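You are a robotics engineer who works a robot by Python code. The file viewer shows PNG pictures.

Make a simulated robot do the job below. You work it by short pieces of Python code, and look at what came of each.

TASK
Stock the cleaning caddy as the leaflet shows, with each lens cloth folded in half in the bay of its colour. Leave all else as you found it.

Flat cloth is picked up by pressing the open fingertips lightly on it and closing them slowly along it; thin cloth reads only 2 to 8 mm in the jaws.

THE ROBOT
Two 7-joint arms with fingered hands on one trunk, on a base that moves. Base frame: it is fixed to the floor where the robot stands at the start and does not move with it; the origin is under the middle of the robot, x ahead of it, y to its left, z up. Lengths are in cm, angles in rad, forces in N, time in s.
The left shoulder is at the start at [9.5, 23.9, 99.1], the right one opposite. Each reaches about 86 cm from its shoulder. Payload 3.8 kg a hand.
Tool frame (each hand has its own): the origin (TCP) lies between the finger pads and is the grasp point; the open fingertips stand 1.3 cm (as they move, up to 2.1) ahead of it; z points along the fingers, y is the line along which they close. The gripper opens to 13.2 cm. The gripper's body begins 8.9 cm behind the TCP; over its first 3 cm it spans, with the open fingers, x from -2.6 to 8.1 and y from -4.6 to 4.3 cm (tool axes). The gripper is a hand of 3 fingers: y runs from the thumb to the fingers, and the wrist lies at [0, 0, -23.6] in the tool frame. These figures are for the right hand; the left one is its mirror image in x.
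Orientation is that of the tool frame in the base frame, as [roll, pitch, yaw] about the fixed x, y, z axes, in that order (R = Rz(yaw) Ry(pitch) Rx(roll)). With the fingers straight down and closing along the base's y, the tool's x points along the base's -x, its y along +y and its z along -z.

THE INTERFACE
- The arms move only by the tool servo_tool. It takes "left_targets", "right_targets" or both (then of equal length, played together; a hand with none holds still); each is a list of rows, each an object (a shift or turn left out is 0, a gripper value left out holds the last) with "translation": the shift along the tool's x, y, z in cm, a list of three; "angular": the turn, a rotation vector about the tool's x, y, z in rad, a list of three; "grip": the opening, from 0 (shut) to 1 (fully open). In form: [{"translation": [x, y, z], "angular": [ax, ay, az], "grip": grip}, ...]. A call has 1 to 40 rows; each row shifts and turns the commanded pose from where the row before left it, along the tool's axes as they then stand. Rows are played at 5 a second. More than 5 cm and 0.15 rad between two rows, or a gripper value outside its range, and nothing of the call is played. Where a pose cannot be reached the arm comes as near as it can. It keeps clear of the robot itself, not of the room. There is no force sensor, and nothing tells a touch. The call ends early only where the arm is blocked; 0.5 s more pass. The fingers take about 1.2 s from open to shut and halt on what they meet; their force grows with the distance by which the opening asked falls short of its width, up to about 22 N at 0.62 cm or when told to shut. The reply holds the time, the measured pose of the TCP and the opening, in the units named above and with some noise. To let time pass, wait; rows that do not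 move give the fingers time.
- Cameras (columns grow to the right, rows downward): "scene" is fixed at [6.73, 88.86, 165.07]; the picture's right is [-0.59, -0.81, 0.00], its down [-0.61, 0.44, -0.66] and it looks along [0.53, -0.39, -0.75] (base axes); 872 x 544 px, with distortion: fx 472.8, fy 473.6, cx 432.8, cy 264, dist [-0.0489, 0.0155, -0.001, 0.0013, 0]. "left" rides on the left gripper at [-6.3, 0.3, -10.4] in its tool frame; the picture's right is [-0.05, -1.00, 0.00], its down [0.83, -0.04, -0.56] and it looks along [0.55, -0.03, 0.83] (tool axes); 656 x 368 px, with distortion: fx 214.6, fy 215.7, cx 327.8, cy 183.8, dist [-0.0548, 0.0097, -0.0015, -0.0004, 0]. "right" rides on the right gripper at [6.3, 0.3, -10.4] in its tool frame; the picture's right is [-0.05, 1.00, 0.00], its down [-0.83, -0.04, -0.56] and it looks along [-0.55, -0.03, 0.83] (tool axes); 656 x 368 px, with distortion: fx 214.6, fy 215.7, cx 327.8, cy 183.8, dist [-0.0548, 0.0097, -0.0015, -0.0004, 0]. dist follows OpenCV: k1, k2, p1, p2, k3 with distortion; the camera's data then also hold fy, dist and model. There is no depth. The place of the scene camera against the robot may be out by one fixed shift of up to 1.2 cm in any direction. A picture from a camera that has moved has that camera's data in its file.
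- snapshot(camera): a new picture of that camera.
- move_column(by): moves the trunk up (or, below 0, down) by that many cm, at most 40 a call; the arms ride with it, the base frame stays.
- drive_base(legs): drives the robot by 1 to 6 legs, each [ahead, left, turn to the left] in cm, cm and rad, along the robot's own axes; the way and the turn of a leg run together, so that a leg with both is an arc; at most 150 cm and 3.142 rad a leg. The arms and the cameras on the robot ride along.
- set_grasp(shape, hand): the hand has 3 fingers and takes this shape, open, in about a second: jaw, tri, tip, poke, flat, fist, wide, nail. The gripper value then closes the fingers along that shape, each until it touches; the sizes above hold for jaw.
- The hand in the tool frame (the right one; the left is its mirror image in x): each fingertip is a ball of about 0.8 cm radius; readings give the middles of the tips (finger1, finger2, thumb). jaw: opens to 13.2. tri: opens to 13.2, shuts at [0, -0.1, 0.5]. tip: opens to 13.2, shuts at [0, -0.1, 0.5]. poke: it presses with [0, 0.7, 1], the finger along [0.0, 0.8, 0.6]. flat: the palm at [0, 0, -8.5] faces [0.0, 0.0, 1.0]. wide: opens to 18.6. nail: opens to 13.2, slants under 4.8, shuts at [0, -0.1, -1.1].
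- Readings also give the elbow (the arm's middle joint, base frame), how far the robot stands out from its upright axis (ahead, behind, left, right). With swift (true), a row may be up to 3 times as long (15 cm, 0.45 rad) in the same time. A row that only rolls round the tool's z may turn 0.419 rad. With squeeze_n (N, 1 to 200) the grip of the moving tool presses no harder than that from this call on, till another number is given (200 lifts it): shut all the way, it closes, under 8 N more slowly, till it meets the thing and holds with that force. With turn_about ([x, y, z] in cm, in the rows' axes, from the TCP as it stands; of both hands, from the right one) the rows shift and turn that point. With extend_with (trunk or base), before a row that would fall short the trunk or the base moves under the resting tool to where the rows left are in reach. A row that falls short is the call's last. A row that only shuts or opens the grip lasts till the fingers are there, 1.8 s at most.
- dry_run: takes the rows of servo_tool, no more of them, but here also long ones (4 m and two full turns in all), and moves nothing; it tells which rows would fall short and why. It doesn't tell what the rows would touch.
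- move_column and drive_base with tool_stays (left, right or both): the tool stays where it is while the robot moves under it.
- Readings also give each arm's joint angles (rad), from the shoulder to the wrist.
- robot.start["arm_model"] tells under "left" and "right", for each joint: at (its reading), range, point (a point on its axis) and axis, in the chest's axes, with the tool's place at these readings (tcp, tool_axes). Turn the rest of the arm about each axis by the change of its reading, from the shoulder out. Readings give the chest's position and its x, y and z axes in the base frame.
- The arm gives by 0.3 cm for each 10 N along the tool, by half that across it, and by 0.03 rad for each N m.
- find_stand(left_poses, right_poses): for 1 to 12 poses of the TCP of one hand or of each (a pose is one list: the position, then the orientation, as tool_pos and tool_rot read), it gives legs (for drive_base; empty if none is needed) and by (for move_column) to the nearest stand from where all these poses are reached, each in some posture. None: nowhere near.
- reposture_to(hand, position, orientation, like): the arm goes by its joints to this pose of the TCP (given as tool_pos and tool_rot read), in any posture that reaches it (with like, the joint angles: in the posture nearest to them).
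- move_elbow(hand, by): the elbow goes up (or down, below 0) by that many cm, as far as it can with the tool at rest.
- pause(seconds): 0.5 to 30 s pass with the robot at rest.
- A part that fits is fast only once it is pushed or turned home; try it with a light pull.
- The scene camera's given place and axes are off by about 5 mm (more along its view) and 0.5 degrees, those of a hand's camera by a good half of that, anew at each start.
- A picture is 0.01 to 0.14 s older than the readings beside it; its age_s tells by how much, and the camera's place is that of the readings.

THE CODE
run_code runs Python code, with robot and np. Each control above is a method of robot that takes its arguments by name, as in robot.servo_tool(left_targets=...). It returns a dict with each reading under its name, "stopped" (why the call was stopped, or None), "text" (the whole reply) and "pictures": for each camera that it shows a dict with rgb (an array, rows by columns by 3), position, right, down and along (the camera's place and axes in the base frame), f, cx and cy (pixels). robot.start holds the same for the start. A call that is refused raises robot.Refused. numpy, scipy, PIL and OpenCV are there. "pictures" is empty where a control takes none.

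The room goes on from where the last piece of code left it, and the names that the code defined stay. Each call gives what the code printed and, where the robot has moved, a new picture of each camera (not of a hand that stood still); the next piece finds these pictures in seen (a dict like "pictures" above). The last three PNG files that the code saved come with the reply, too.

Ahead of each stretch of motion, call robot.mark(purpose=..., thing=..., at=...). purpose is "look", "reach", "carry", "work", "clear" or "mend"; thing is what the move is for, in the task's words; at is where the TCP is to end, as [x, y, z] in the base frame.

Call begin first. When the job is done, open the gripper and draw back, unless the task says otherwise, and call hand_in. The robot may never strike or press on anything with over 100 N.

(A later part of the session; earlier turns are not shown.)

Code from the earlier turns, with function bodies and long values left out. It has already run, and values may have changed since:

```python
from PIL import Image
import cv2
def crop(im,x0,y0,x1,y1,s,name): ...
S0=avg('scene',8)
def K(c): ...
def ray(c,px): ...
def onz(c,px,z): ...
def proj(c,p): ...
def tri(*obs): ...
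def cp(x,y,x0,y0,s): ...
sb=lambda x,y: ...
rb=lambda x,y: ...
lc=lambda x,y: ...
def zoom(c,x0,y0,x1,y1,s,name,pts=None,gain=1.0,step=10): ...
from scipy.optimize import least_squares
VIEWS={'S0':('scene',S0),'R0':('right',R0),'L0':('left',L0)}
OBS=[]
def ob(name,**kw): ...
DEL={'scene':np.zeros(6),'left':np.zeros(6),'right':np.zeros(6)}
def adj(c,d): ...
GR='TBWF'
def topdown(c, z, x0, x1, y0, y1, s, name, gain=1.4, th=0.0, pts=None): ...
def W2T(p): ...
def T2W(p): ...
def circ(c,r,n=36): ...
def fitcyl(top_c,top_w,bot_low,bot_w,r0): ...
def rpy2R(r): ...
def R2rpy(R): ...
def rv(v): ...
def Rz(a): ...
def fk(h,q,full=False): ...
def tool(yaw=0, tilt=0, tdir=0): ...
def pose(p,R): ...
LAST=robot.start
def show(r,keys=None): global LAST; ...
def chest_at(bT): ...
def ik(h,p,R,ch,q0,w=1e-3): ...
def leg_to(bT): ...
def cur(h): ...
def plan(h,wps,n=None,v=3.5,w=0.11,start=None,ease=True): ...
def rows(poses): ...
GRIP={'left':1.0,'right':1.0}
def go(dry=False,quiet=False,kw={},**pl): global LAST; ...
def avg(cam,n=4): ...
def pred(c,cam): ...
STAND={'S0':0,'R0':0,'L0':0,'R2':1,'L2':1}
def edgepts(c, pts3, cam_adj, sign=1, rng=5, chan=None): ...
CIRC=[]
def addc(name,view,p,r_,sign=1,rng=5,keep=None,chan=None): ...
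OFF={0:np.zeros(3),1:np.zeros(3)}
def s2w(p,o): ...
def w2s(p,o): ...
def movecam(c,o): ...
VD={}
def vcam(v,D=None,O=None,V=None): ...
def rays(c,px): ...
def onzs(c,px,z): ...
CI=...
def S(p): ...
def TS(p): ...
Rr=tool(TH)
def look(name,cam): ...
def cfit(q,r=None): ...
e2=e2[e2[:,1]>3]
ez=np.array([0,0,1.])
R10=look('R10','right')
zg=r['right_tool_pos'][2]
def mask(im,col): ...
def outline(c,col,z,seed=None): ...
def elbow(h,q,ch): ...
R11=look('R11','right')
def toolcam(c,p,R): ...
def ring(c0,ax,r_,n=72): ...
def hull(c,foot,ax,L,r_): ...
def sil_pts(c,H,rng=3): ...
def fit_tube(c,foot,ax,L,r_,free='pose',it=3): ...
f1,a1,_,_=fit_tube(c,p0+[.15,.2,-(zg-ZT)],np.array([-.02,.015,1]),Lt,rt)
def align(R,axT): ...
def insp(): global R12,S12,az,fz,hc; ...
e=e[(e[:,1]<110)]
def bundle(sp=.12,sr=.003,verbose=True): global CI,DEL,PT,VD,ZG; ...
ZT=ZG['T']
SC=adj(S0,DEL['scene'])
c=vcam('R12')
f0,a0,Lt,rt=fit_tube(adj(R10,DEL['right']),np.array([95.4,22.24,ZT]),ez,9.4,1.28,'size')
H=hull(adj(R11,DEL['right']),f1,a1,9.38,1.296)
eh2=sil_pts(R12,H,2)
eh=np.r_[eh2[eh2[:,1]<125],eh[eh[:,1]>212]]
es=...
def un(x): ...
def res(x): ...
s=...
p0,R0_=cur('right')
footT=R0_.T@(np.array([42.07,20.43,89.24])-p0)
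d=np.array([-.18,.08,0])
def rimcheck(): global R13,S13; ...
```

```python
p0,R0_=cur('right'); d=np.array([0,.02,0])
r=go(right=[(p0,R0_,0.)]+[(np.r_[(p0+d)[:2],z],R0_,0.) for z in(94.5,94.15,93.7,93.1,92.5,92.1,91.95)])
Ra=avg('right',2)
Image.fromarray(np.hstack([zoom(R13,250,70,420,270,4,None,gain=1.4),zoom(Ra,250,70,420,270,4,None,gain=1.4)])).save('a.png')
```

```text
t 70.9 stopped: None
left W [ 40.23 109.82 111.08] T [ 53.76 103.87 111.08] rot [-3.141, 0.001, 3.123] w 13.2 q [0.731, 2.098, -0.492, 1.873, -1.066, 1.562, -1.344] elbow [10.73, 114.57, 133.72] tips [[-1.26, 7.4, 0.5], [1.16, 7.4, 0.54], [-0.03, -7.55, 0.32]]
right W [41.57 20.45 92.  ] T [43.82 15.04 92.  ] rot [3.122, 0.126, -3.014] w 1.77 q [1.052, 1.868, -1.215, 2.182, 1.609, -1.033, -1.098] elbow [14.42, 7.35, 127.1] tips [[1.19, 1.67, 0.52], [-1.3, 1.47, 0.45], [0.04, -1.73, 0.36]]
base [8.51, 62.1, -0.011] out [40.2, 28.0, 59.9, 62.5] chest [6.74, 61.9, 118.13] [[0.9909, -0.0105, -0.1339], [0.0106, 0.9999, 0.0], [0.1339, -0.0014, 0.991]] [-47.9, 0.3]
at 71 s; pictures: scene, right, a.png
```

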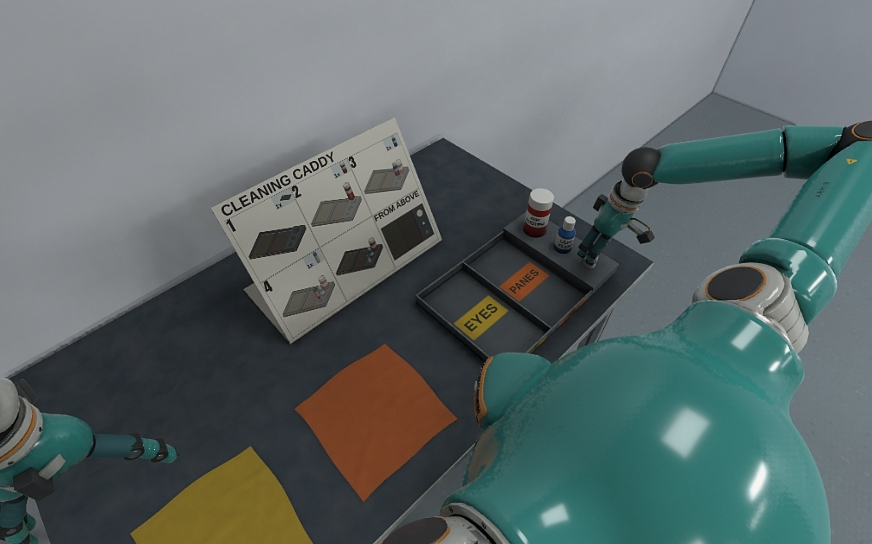

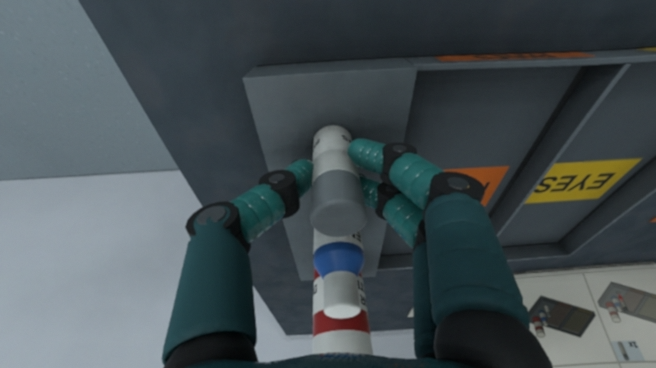

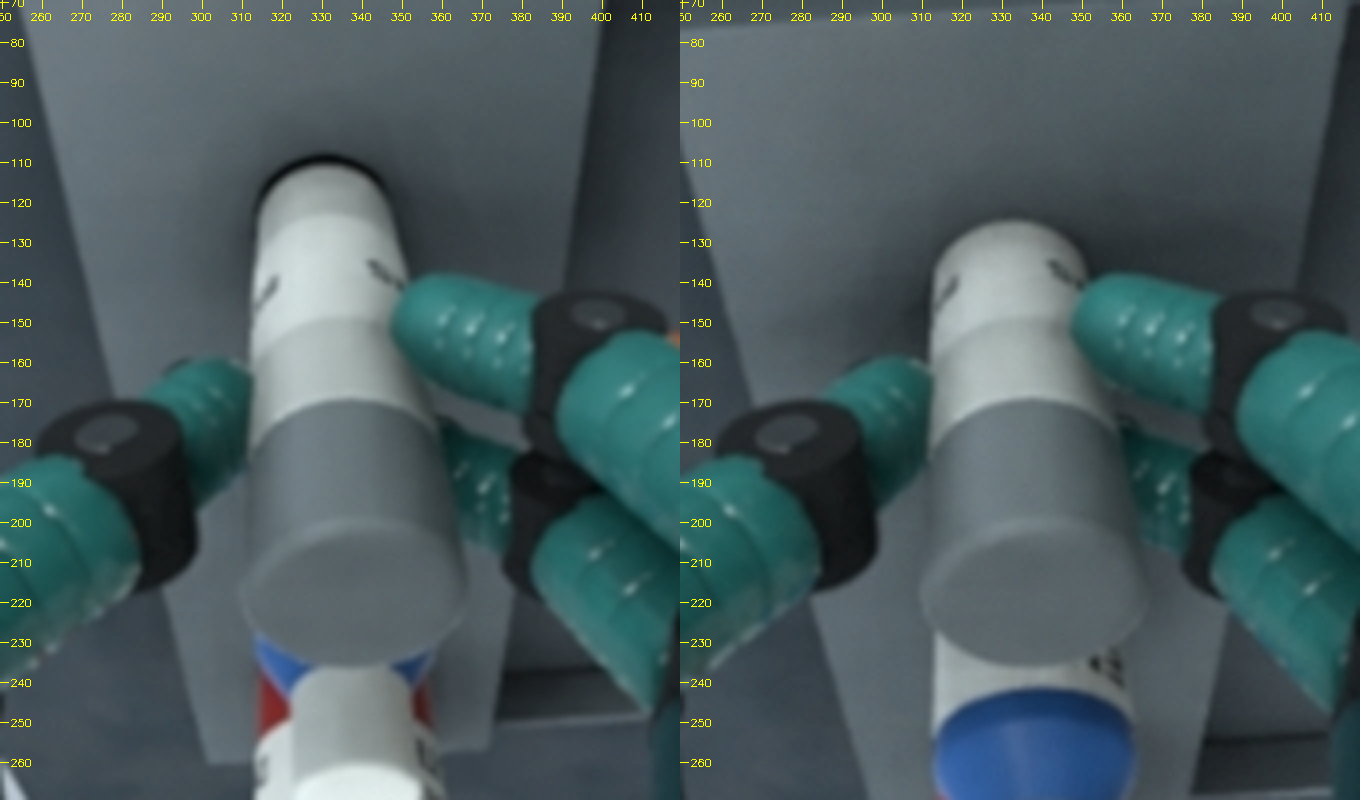

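```python
p0,R0_=cur('right')
robot.mark(purpose='clear',thing='white tube',at=(p0+[0,0,7]).tolist())
r=go(right=[(p0,R0_,0.0),(p0-.1*ez,R0_,0.0),(p0-.1*ez,R0_,.34)],quiet=True); print(r['right_tool_pos'],r['right_width'])
Rc=Rr@rv([0.016,0,0])
print('thumb/finger drop',(Rc@[0,-3,.4])[2],(Rc@[0,3,.5])[2])
if abs((Rc@[0,-3,.4])[2]-(Rc@[0,3,.5])[2])>.1: Rc=Rr@rv([-0.016,0,0])
print('thumb/finger drop',(Rc@[0,-3,.4])[2],(Rc@[0,3,.5])[2])
p0,R0_=cur('right')
PR=T2W([44.25,70.2,89.0]);PL=T2W([58.25,69.8,89.0])
plr=plan('right',[(p0+3.5*ez,R0_,.34),(T2W([43.8,17.5,98.3]),R0_,.34),(T2W([44,35,99]),Rc,.34),(T2W([44.25,62,95]),Rc,.34),(PR,Rc,.34)],v=3.8)
n=len(plr)-1
pll=plan('left',[(T2W([58,86,101]),Rc,.5),(T2W([58.25,73,93]),Rc,.34),(PL,Rc,.34)],n=n)
print(n); r=go(right=plr,left=pll,dry=True)
```

```text
[41.53, 20.45, 91.89] 4.39
thumb/finger drop -0.3519508490660432 -0.5479339533915359
thumb/finger drop -0.44794675311847165 -0.4519380493391075
19
every row is in reach
left fingertips at the last pose, as now bent (base frame): [[49.2, 84.1, 88.6], [46.8, 83.8, 88.6], [49.9, 69.2, 88.4]]
right fingertips at the last pose, as now bent (base frame): [[33.5, 78.0, 88.5], [35.9, 78.4, 88.6], [35.5, 72.1, 88.6]]
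at 72 s; pictures: scene, right
```

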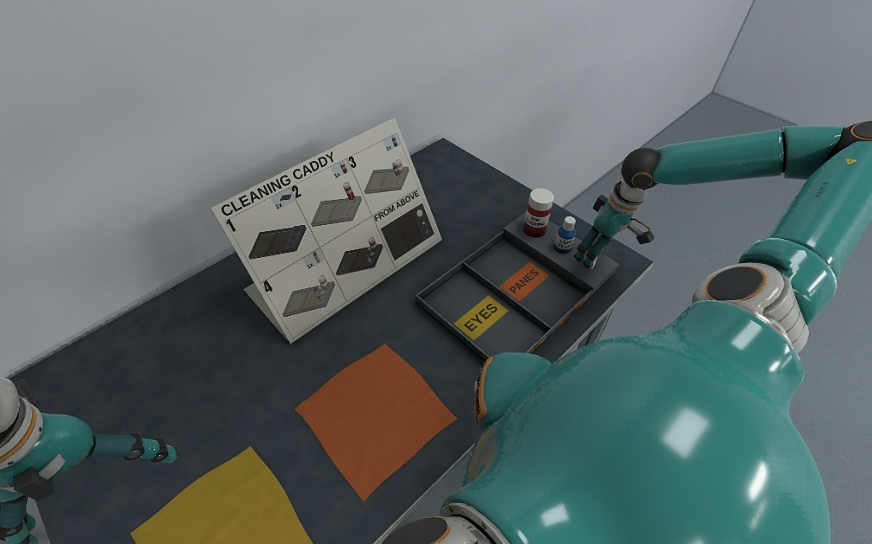

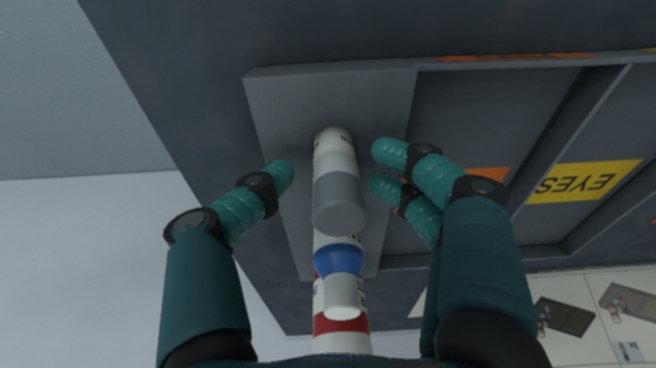

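```python
robot.mark(purpose='reach',thing='orange lens cloth',at=[PR[0],PR[1],86.3])
plr=plan('right',[(p0+5*ez,R0_,.34),(T2W([43.8,18.5,99.3]),R0_,.34),(T2W([44,35,99.3]),Rc,.34),(T2W([44.25,62,95]),Rc,.34),(PR,Rc,.34)],v=3.8)
n=len(plr)-1
pll=plan('left',[(T2W([58,86,101]),Rc,.5),(T2W([58.25,73,93]),Rc,.34),(PL,Rc,.34)],n=n)
r=go(right=plr,left=pll)
R14=look('R14','right');L14=look('L14','left');S14=avg('scene')
Image.fromarray(np.vstack([zoom(R14,0,0,656,368,2,None,gain=1.3,step=50),zoom(L14,0,0,656,368,2,None,gain=1.3,step=50)])).save('a.png')
```

```text
t 76.5 stopped: None
left W [48.97 76.62 89.04] T [58.25 69.83 89.04] rot [3.123, -0.001, -3.014] w 4.49 q [1.141, 0.874, -0.979, 1.951, -1.827, 1.702, -0.202] elbow [36.88, 103.61, 110.09] tips [[-1.11, 3.06, 0.44], [1.17, 2.97, 0.54], [-0.06, -3.08, 0.37]]
right W [35.1  75.29 89.11] T [44.32 70.26 89.11] rot [3.126, 0.006, -3.017] w 4.41 q [1.641, 0.155, -1.4, 1.745, 1.433, -1.464, 0.211] elbow [42.05, 46.25, 116.03] tips [[1.2, 3.05, 0.55], [-1.13, 2.99, 0.52], [-0.05, -3.11, 0.37]]
base [8.51, 62.09, -0.011] out [49.2, 28.0, 48.6, 31.2] chest [6.72, 61.89, 118.15] [[0.9911, -0.0105, -0.1329], [0.0106, 0.9999, 0.0001], [0.1328, -0.0015, 0.9911]] [-47.9, 0.3]
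at 76 s; pictures: scene, right, left, a.png
```

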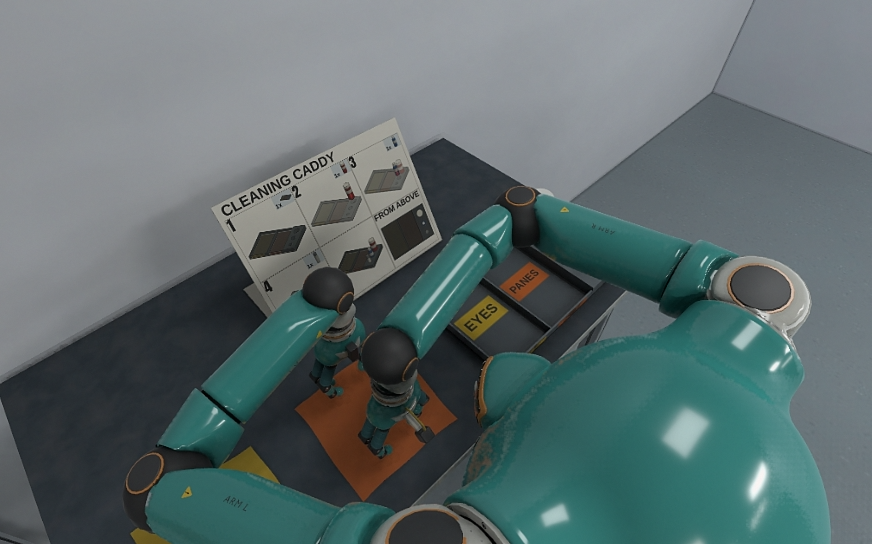

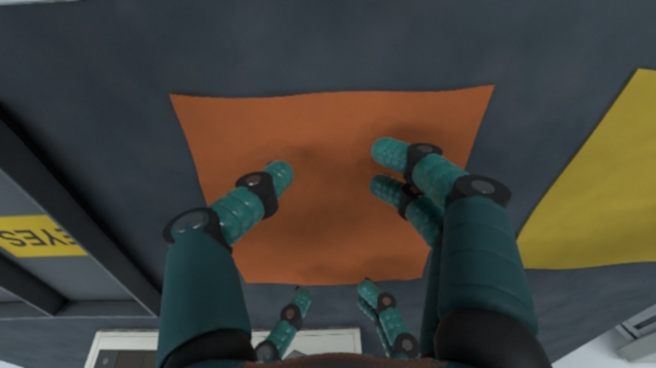

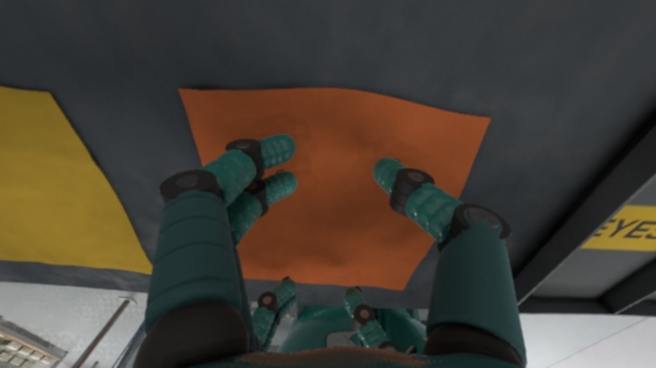

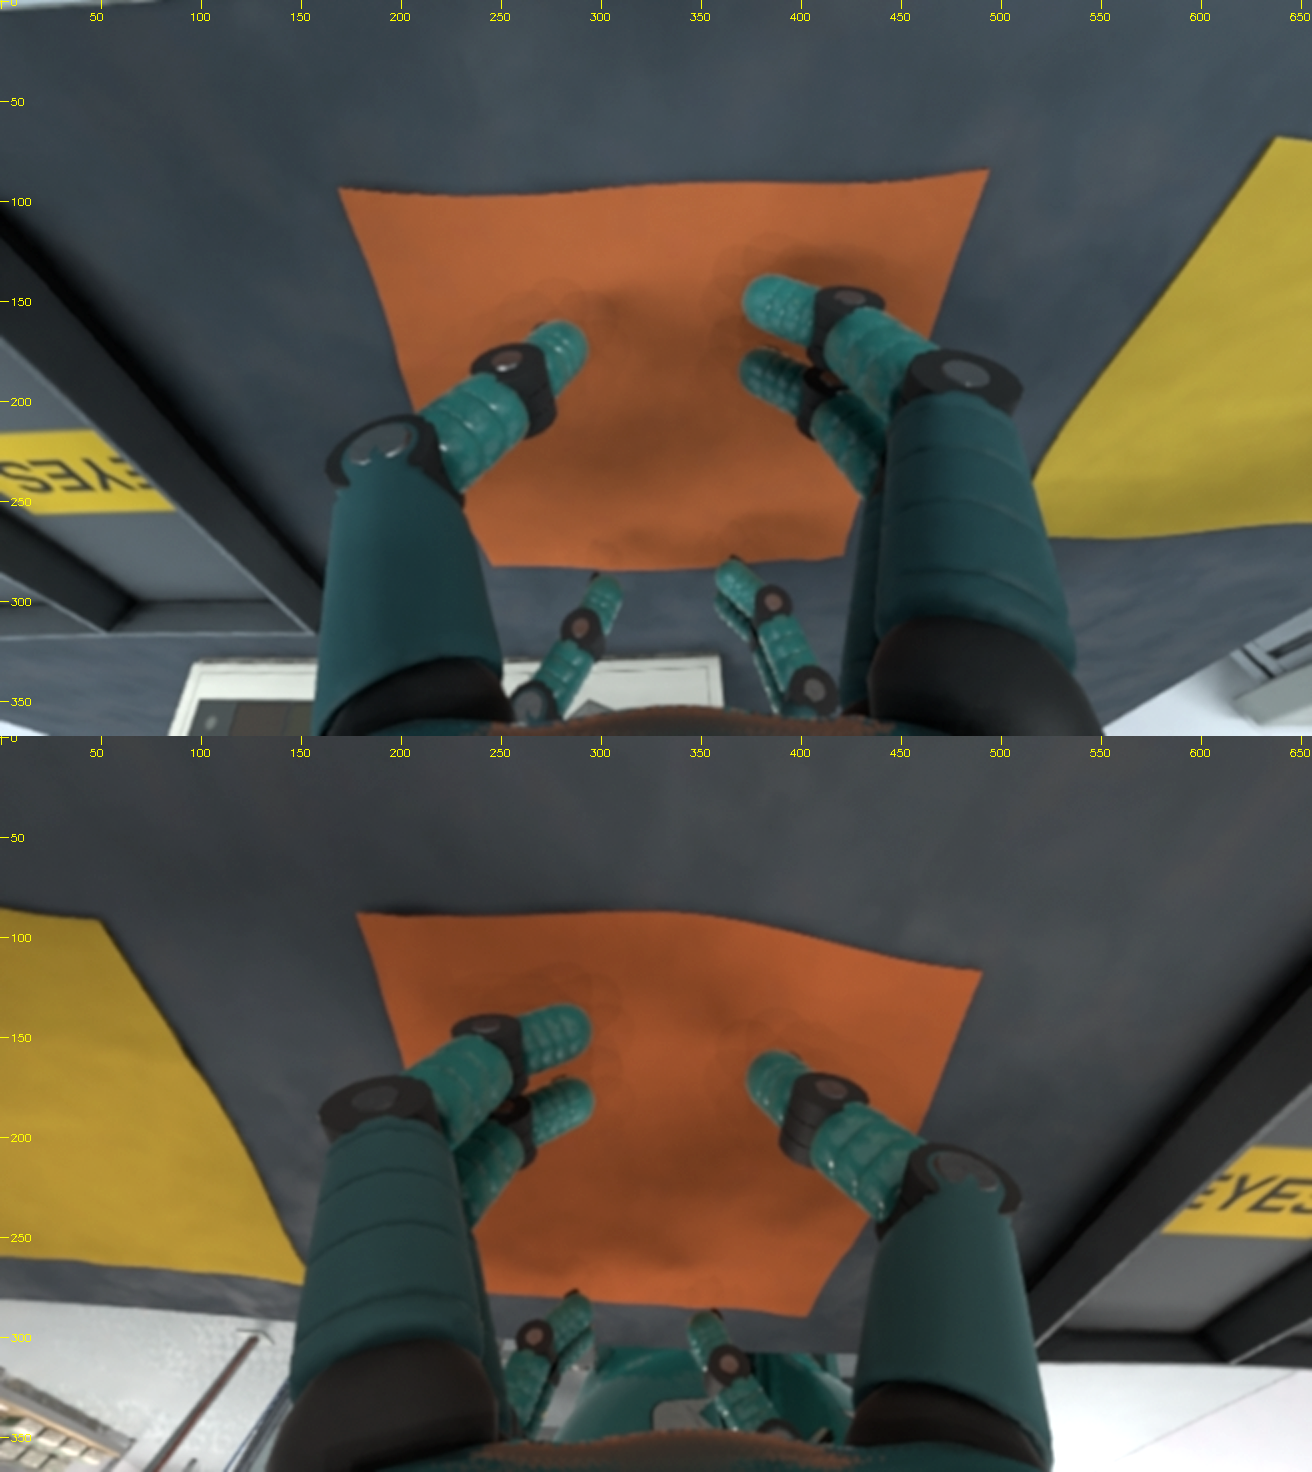

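```python
cR=adj(R14,DEL['right']);cL=adj(L14,DEL['left'])
cor={'O1':((169,93.2),(403.8,289.4)),'O2':((494.6,83.6),None),'O3':((246.3,282.3),(491,117.4)),'O4':((421.8,277.6),(177.8,87.6))}
for n,(a,b) in cor.items():
    if b: p,e=tri((cR,a),(cL,b)); print(n,W2T(p),e)
ob('O1',R14=cor['O1'][0],L14=cor['O1'][1]);ob('O2',R14=cor['O2'][0]);ob('O3',R14=cor['O3'][0],L14=cor['O3'][1],S0=(385.3,344.6),L11=(646.5,6.3));ob('O4',R14=cor['O4'][0],L14=cor['O4'][1],S0=(295.3,408.7),L11=(495.5,15.2))
ob('Y1',R14=(638,68),L7=(275.6,128.2));ob('Y3',L14=(50.7,90.8),S0=(250.5,446.6));ob('W3',R14=(54.5,316))
OBS[:]=[o for o in OBS if not(o[0]=='O1' and o[1]=='S0')]
bundle(); ZT=ZG['T'];SC=adj(S0,DEL['scene'])
for n in('O1','O2','O3','O4','Y1','Y3'): print(n,W2T(PT[n]))
# fingertips: seen against read
for h,c,c2 in(('right',cR,cL),('left',cL,cR)):
    p,R=cur(h); T_=np.array([p+R@np.array(t) for t in LAST[h+'_fingertips']]); globals()['tips_'+h]=T_
cR=adj(R14,DEL['right']);cL=adj(L14,DEL['left'])
def ball(c,p,r_=.8):
    d=p-c['position'];d/=np.linalg.norm(d); return proj(c,ring(p,d,r_,20))
allp=lambda c:np.vstack([ball(c,p) for p in np.r_[tips_right,tips_left]])
Image.fromarray(np.hstack([zoom(R14,250,125,420,315,4,None,pts=allp(cR),gain=1.5),zoom(L14,250,125,420,315,4,None,pts=allp(cL),gain=1.7)])).save('a.png')
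```

```text
O1 [40.13 59.96 85.16] [0.09, 0.09]
O3 [61.01 59.43 85.32] [0.09, 0.09]
O4 [61.61 80.12 85.2 ] [0.17, 0.17]
cost 36.077039555456494 700 zsd [0.18 0.17 0.17 0.17]
scene [-0.08 -0.41 -0.6 ] [0.42 0.22 0.2 ]
left [-0.35 -0.01 -0.02] [-0.04 -0.08 -0.18]
right [-0.3  -0.01  0.02] [ 0.22 -0.22 -0.02]
{'T': 84.93, 'B': 88.41, 'W': 87.58, 'F': 85.64}
Bblue [48.84 21.36 88.41  2.  ] [51.15 15.03 88.41]
Bred [56.79 22.36 88.41  2.69] [59.16 15.02 88.41]
Btube [41.89 20.48 88.41  1.4 ] [44.14 15.03 88.41]
blue [47.5  61.47 96.18  1.18] [54.88 54.99 96.18]
red [70.6  32.8  97.97  2.58] [74.18 23.63 97.97]
red2 [67.28 29.76 97.96  2.6 ] [70.5  21.04 97.96]
R0 shift [ 0.11 -0.04  0.02]
L0 shift [-0.03  0.07 -0.  ]
R2 shift [ 0.1   0.06 -0.03]
L2 shift [ 0.01 -0.04 -0.01]
R3 shift [0.   0.05 0.04]
R4 shift [-0.05  0.03 -0.03]
R7 shift [-0.07 -0.08 -0.02]
L7 shift [ 0.02  0.02 -0.02]
R8 shift [-0.09 -0.12 -0.03]
R9 shift [ 0.02  0.01 -0.  ]
L11 shift [-0.01  0.03 -0.02]
R12 shift [-0.07  0.01  0.04]
R14 shift [ 0.05 -0.06 -0.01]
L14 shift [0.01 0.04 0.04]
res O3 S0 [-0.3  -1.21]
O1 [40.14 59.95 85.19]
O2 [40.72 80.72 85.27]
O3 [60.98 59.33 85.22]
O4 [61.63 80.05 85.23]
Y1 [40.17 90.09 85.12]
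Y3 [61.06 89.47 85.  ]
at 76 s; pictures: a.png
```

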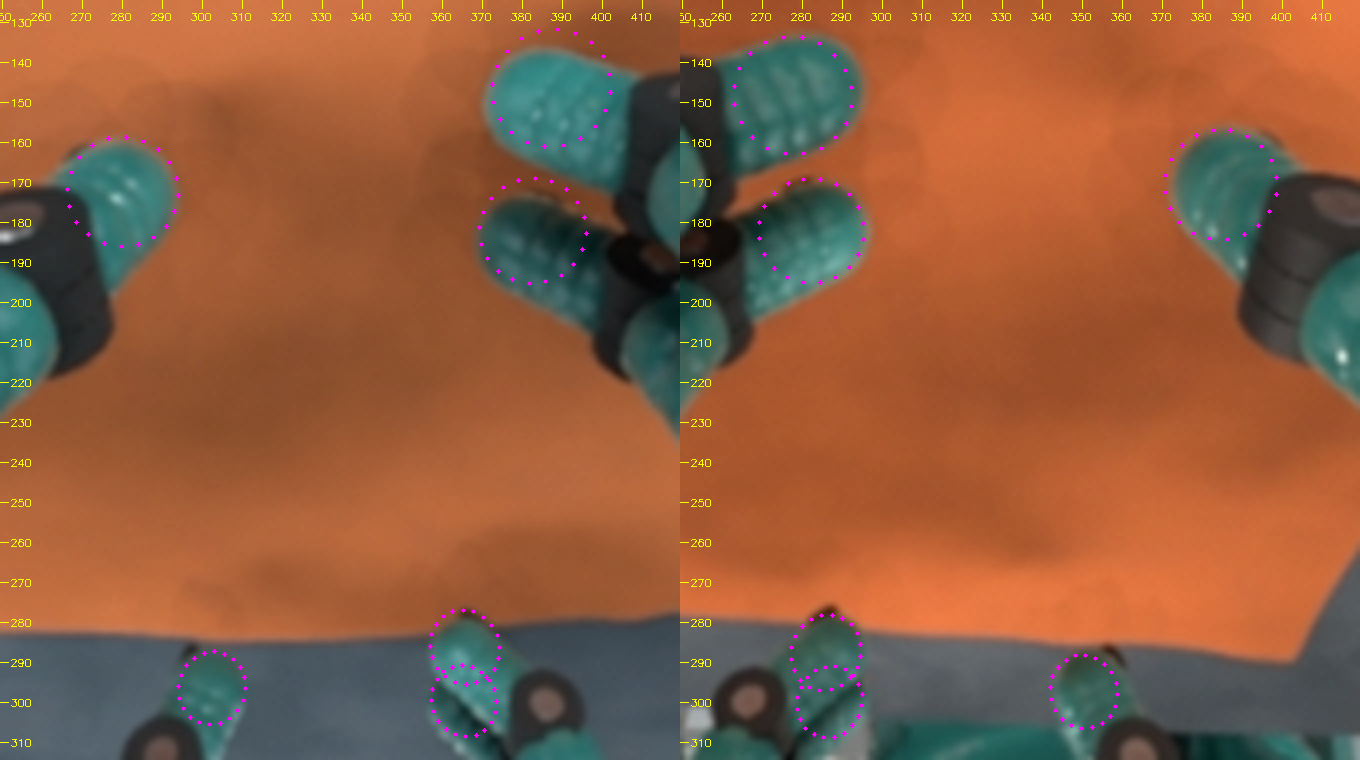

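```python
PR=T2W([44.25,70.33,86.22]);PL=T2W([58.25,69.7,86.22])
def line(h,tgt,R,fr,g=None):
    p0,R0_=cur(h); g0=GRIP[h]; out=[(p0,R0_,g0)]
    for f in fr: out.append((p0+(tgt-p0)*f,R,g0 if g is None else g0+(g-g0)*f))
    return out
fr=[.25,.55,.78,.92,1]
r=go(right=line('right',PR,Rc,fr),left=line('left',PL,Rc,fr))
R15=avg('right');L15=avg('left')
def tipsview(R_,L_,name='a.png'):
    Image.fromarray(np.vstack([zoom(R_,110,60,550,330,3,None,gain=1.4,step=50),zoom(L_,110,60,550,330,3,None,gain=1.6,step=50)])).save(name)
tipsview(R15,L15)
```

```text
t 77.8 stopped: None
left W [49.07 76.5  86.38] T [58.33 69.7  86.38] rot [3.131, 0.002, -3.014] w 4.49 q [1.105, 0.855, -1.011, 1.925, -1.881, 1.655, -0.222] elbow [36.27, 102.86, 108.78] tips [[-1.11, 3.06, 0.44], [1.17, 2.97, 0.54], [-0.01, -2.99, 0.42]]
right W [34.99 75.37 86.47] T [44.22 70.35 86.47] rot [3.129, 0.002, -3.012] w 4.47 q [1.599, 0.134, -1.443, 1.717, 1.393, -1.433, 0.195] elbow [41.32, 46.19, 114.24] tips [[1.2, 3.05, 0.55], [-1.13, 2.99, 0.52], [-0.05, -3.11, 0.37]]
base [8.51, 62.09, -0.011] out [49.3, 28.0, 48.3, 31.3] chest [6.64, 62.04, 118.07] [[0.9914, -0.0105, -0.1305], [0.0106, 0.9999, 0.0002], [0.1305, -0.0016, 0.9914]] [-47.9, 0.3]
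at 78 s; pictures: scene, right, left, a.png
```

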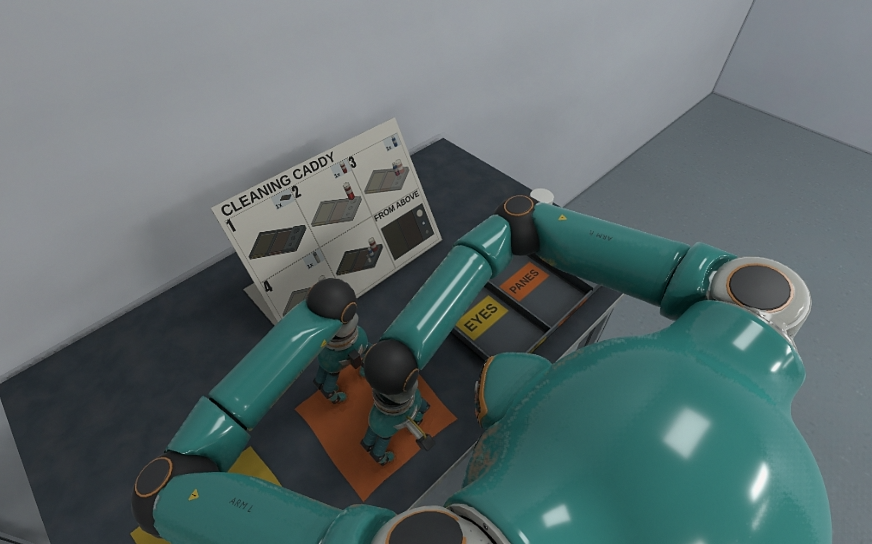

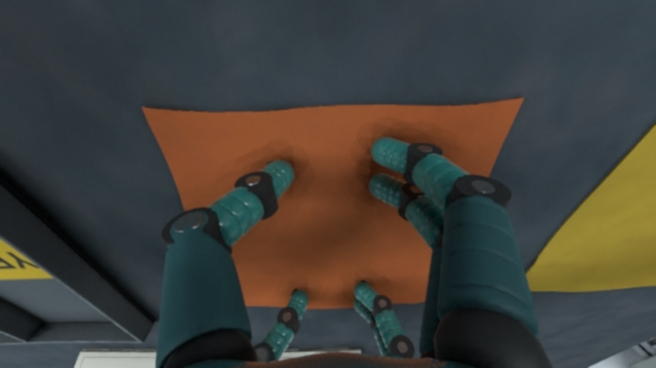

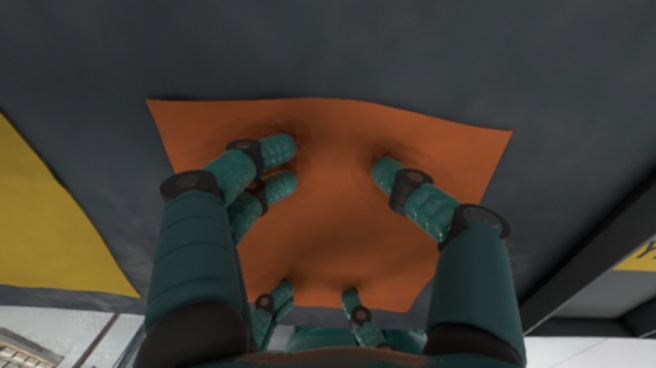

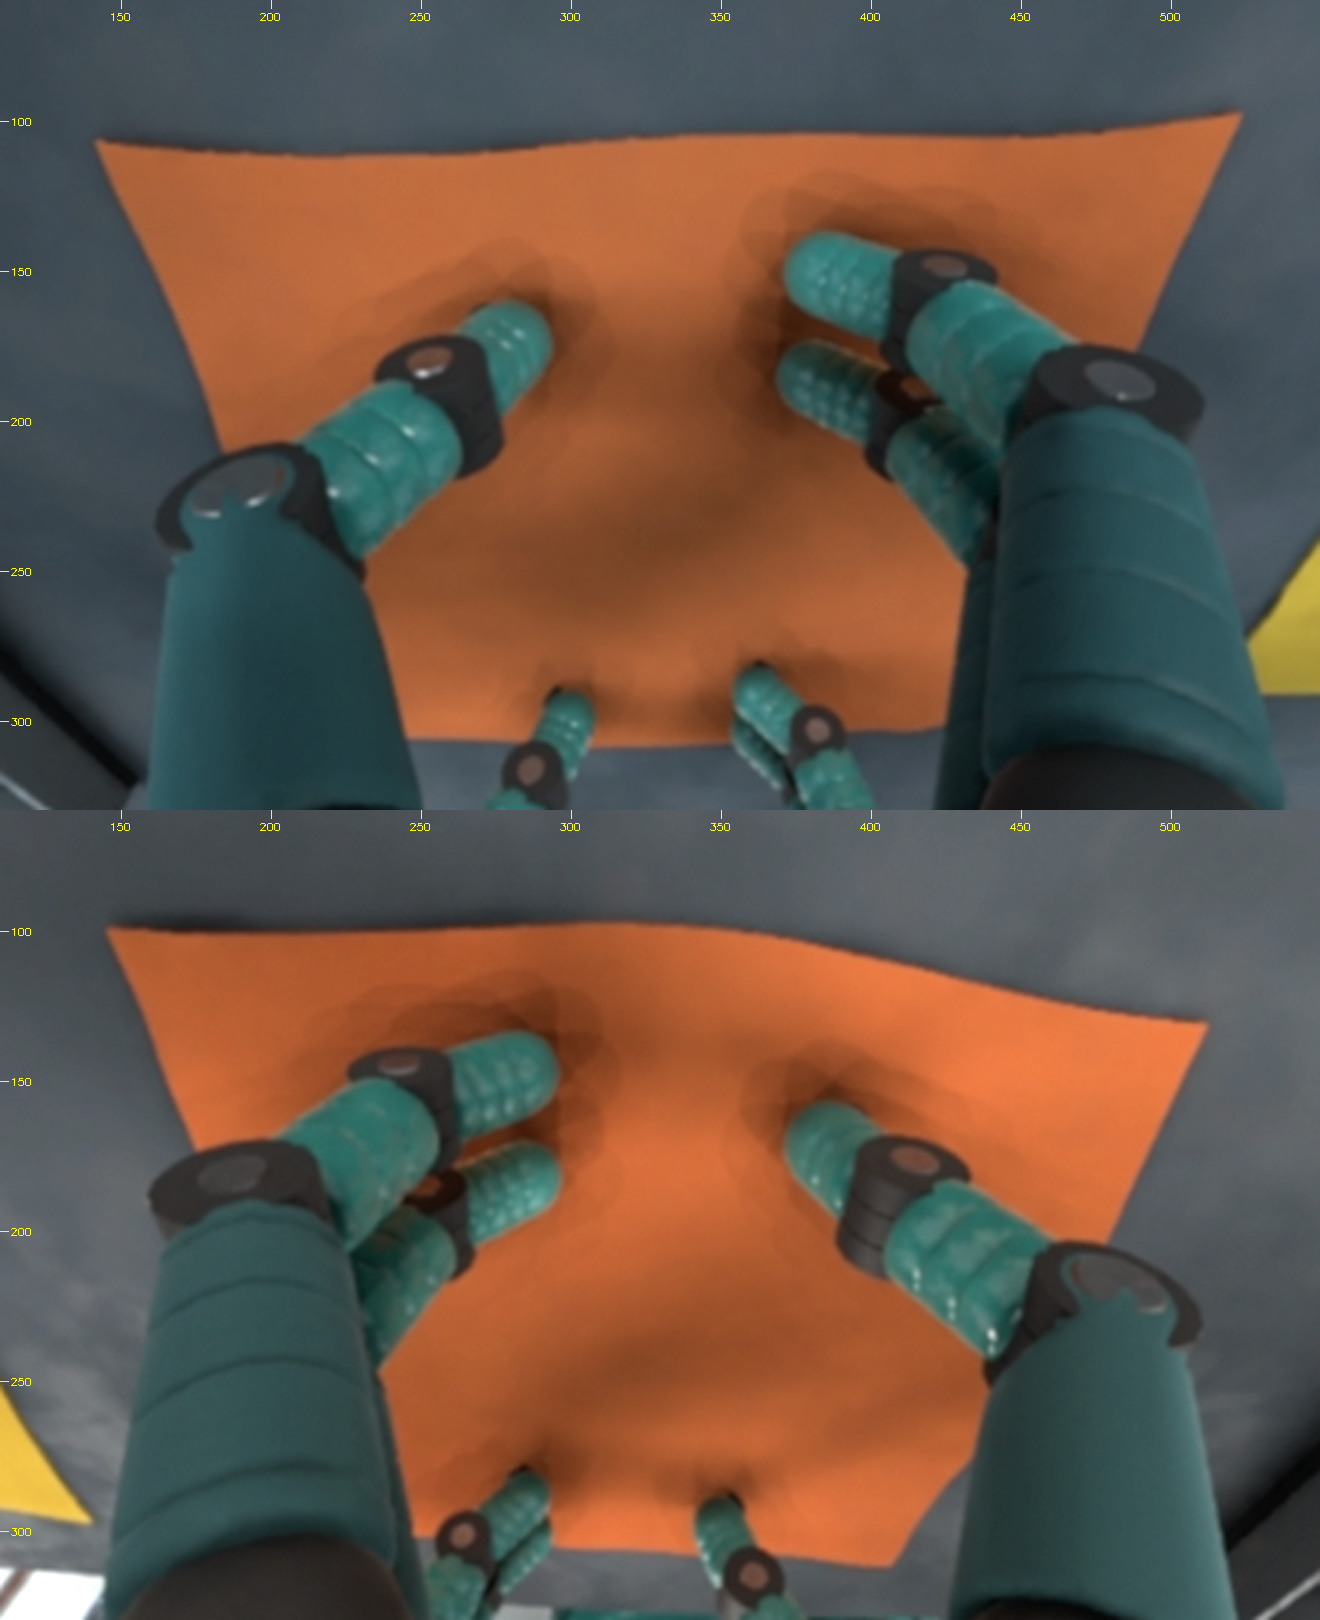

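```python
def shut(h,gs):
    p0,R0_=cur(h); return [(p0,R0_,GRIP[h])]+[(p0,R0_,g) for g in gs]
gs=list(np.linspace(.34,0,10)[1:])
robot.mark(purpose='work',thing='orange lens cloth',at=PR.tolist())
r=go(right=shut('right',gs),left=shut('left',gs))
R16=avg('right');L16=avg('left');tipsview(R16,L16)
```

```text
t 82.9 stopped: None
left W [48.91 76.62 86.22] T [58.19 69.84 86.22] rot [3.124, 0.0, -3.017] w 0.71 q [1.105, 0.853, -1.014, 1.925, -1.883, 1.658, -0.218] elbow [36.27, 102.86, 108.78] tips [[-1.19, 0.68, 0.31], [1.15, 0.67, 0.33], [-0.02, -0.45, 0.05]]
right W [35.   75.21 86.29] T [44.21 70.19 86.29] rot [3.127, 0.0, -3.012] w 0.66 q [1.595, 0.136, -1.445, 1.717, 1.389, -1.429, 0.195] elbow [41.8, 46.02, 114.12] tips [[1.23, 0.79, 0.26], [-1.16, 0.63, 0.27], [0.01, -0.48, 0.13]]
base [8.51, 62.1, -0.011] out [49.3, 28.0, 48.3, 31.3] chest [6.71, 61.97, 118.21] [[0.9911, -0.0105, -0.1327], [0.0106, 0.9999, 0.0], [0.1327, -0.0014, 0.9912]] [-47.9, 0.3]
at 83 s; pictures: scene, right, left, a.png
```

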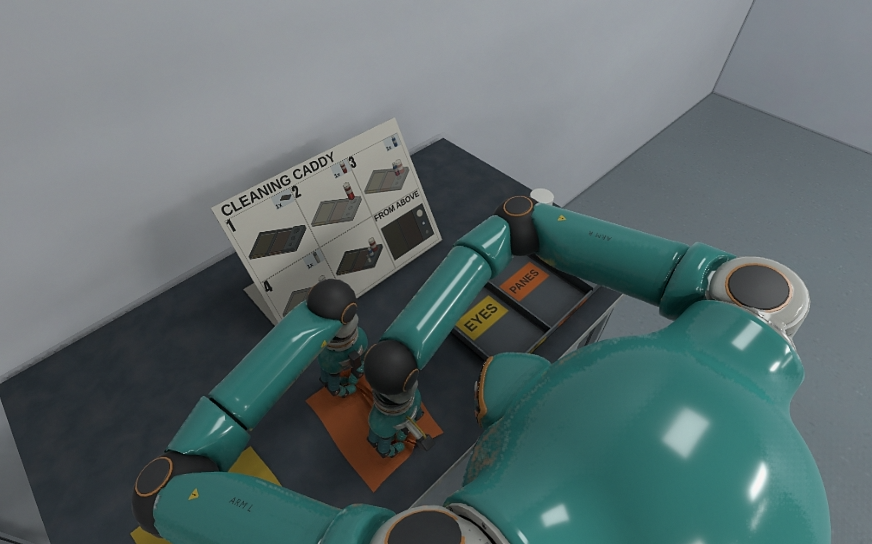

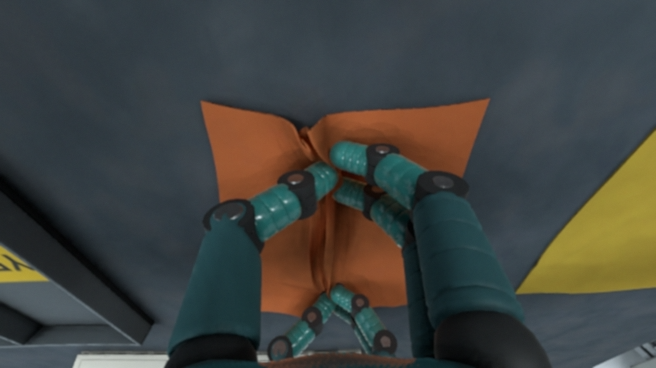

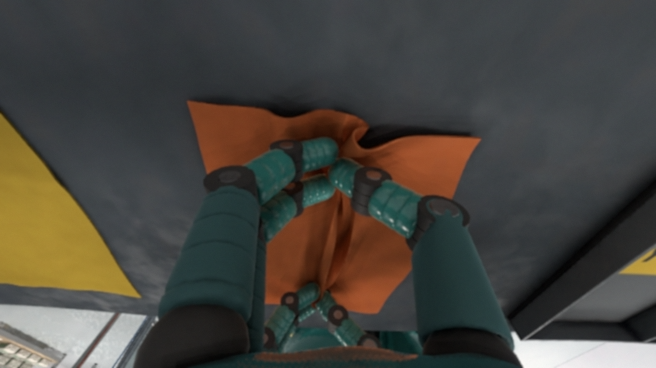

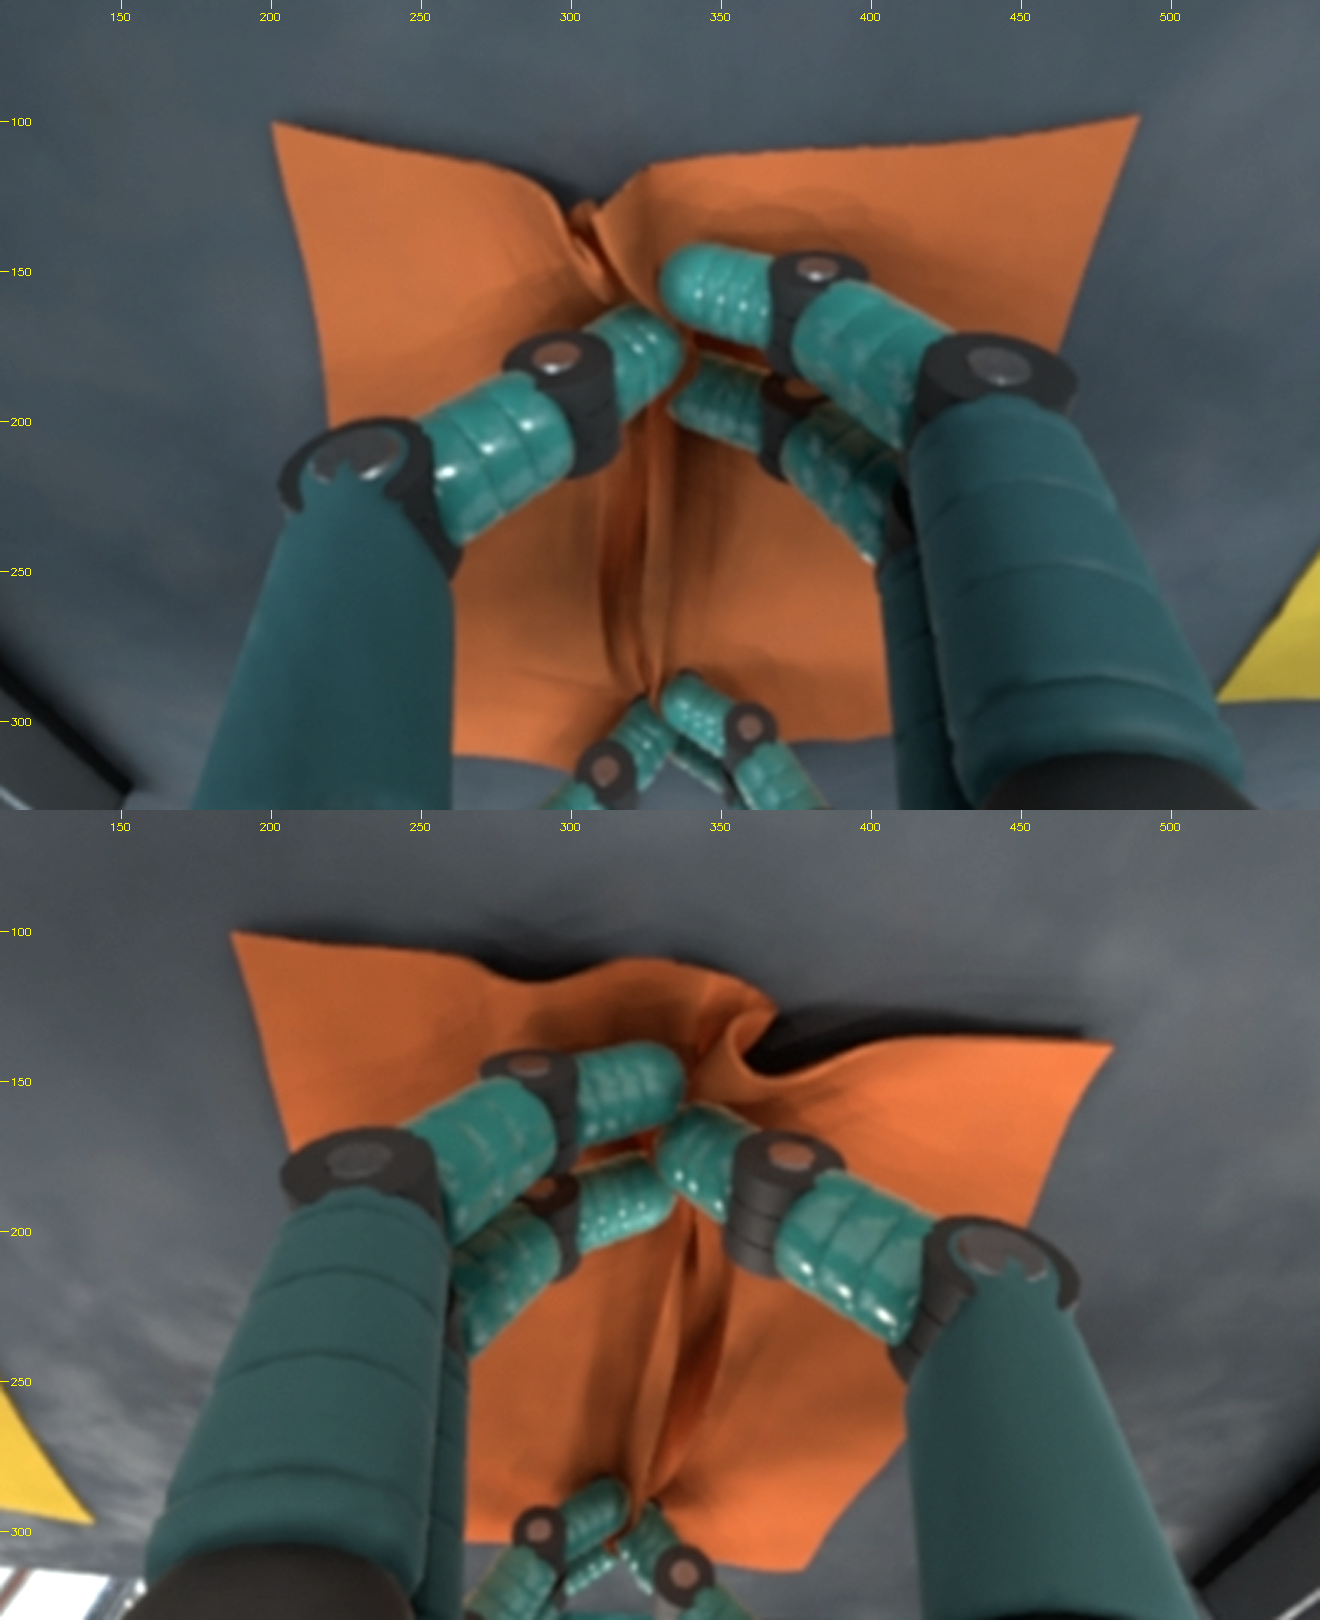

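```python
cR=adj(R16,DEL['right']);cL=adj(L16,DEL['left'])
print('near corners',W2T(onz(cR,(200.7,100),85.2)),W2T(onz(cR,(490,97.7),85.2)),'far',W2T(onz(cL,(481,138.3),85.2)),W2T(onz(cL,(186.7,100.3),85.2)))
pr,_=cur('right');pl_,_=cur('left')
r=go(right=plan('right',[(pr+12.5*ez,Rc,None)],v=1.6),left=plan('left',[(pl_+12.5*ez,Rc,None)],v=1.6))
R17=avg('right');L17=avg('left');S17=avg('scene');tipsview(R17,L17)
zoom(S17,260,280,480,510,5,'b.png',gain=1.4,step=50)
```

```text
near corners [40.01 63.7  85.2 ] [40.67 78.73 85.2 ] far [60.65 61.38 85.2 ] [61.78 77.78 85.2 ]
t 85.5 stopped: None
left W [49.06 76.68 98.57] T [58.34 69.88 98.57] rot [3.124, 0.0, -3.015] w 0.49 q [1.382, 0.969, -0.995, 1.976, -1.573, 1.74, -0.152] elbow [38.45, 103.8, 117.71] tips [[-1.28, 0.59, 0.35], [1.21, 0.63, 0.28], [-0.02, -0.45, 0.05]]
right W [34.99 75.38 98.71] T [44.22 70.36 98.71] rot [3.127, 0.0, -3.012] w 0.51 q [1.78, 0.206, -1.229, 1.77, 1.613, -1.587, 0.211] elbow [42.56, 45.42, 121.06] tips [[1.23, 0.79, 0.26], [-1.16, 0.63, 0.27], [0.01, -0.48, 0.13]]
base [8.51, 62.09, -0.011] out [49.3, 28.0, 48.8, 31.1] chest [6.76, 61.96, 118.19] [[0.9909, -0.0105, -0.134], [0.0106, 0.9999, 0.0], [0.134, -0.0014, 0.991]] [-47.9, 0.3]
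at 87 s; pictures: scene, right, left, a.png, b.png
```

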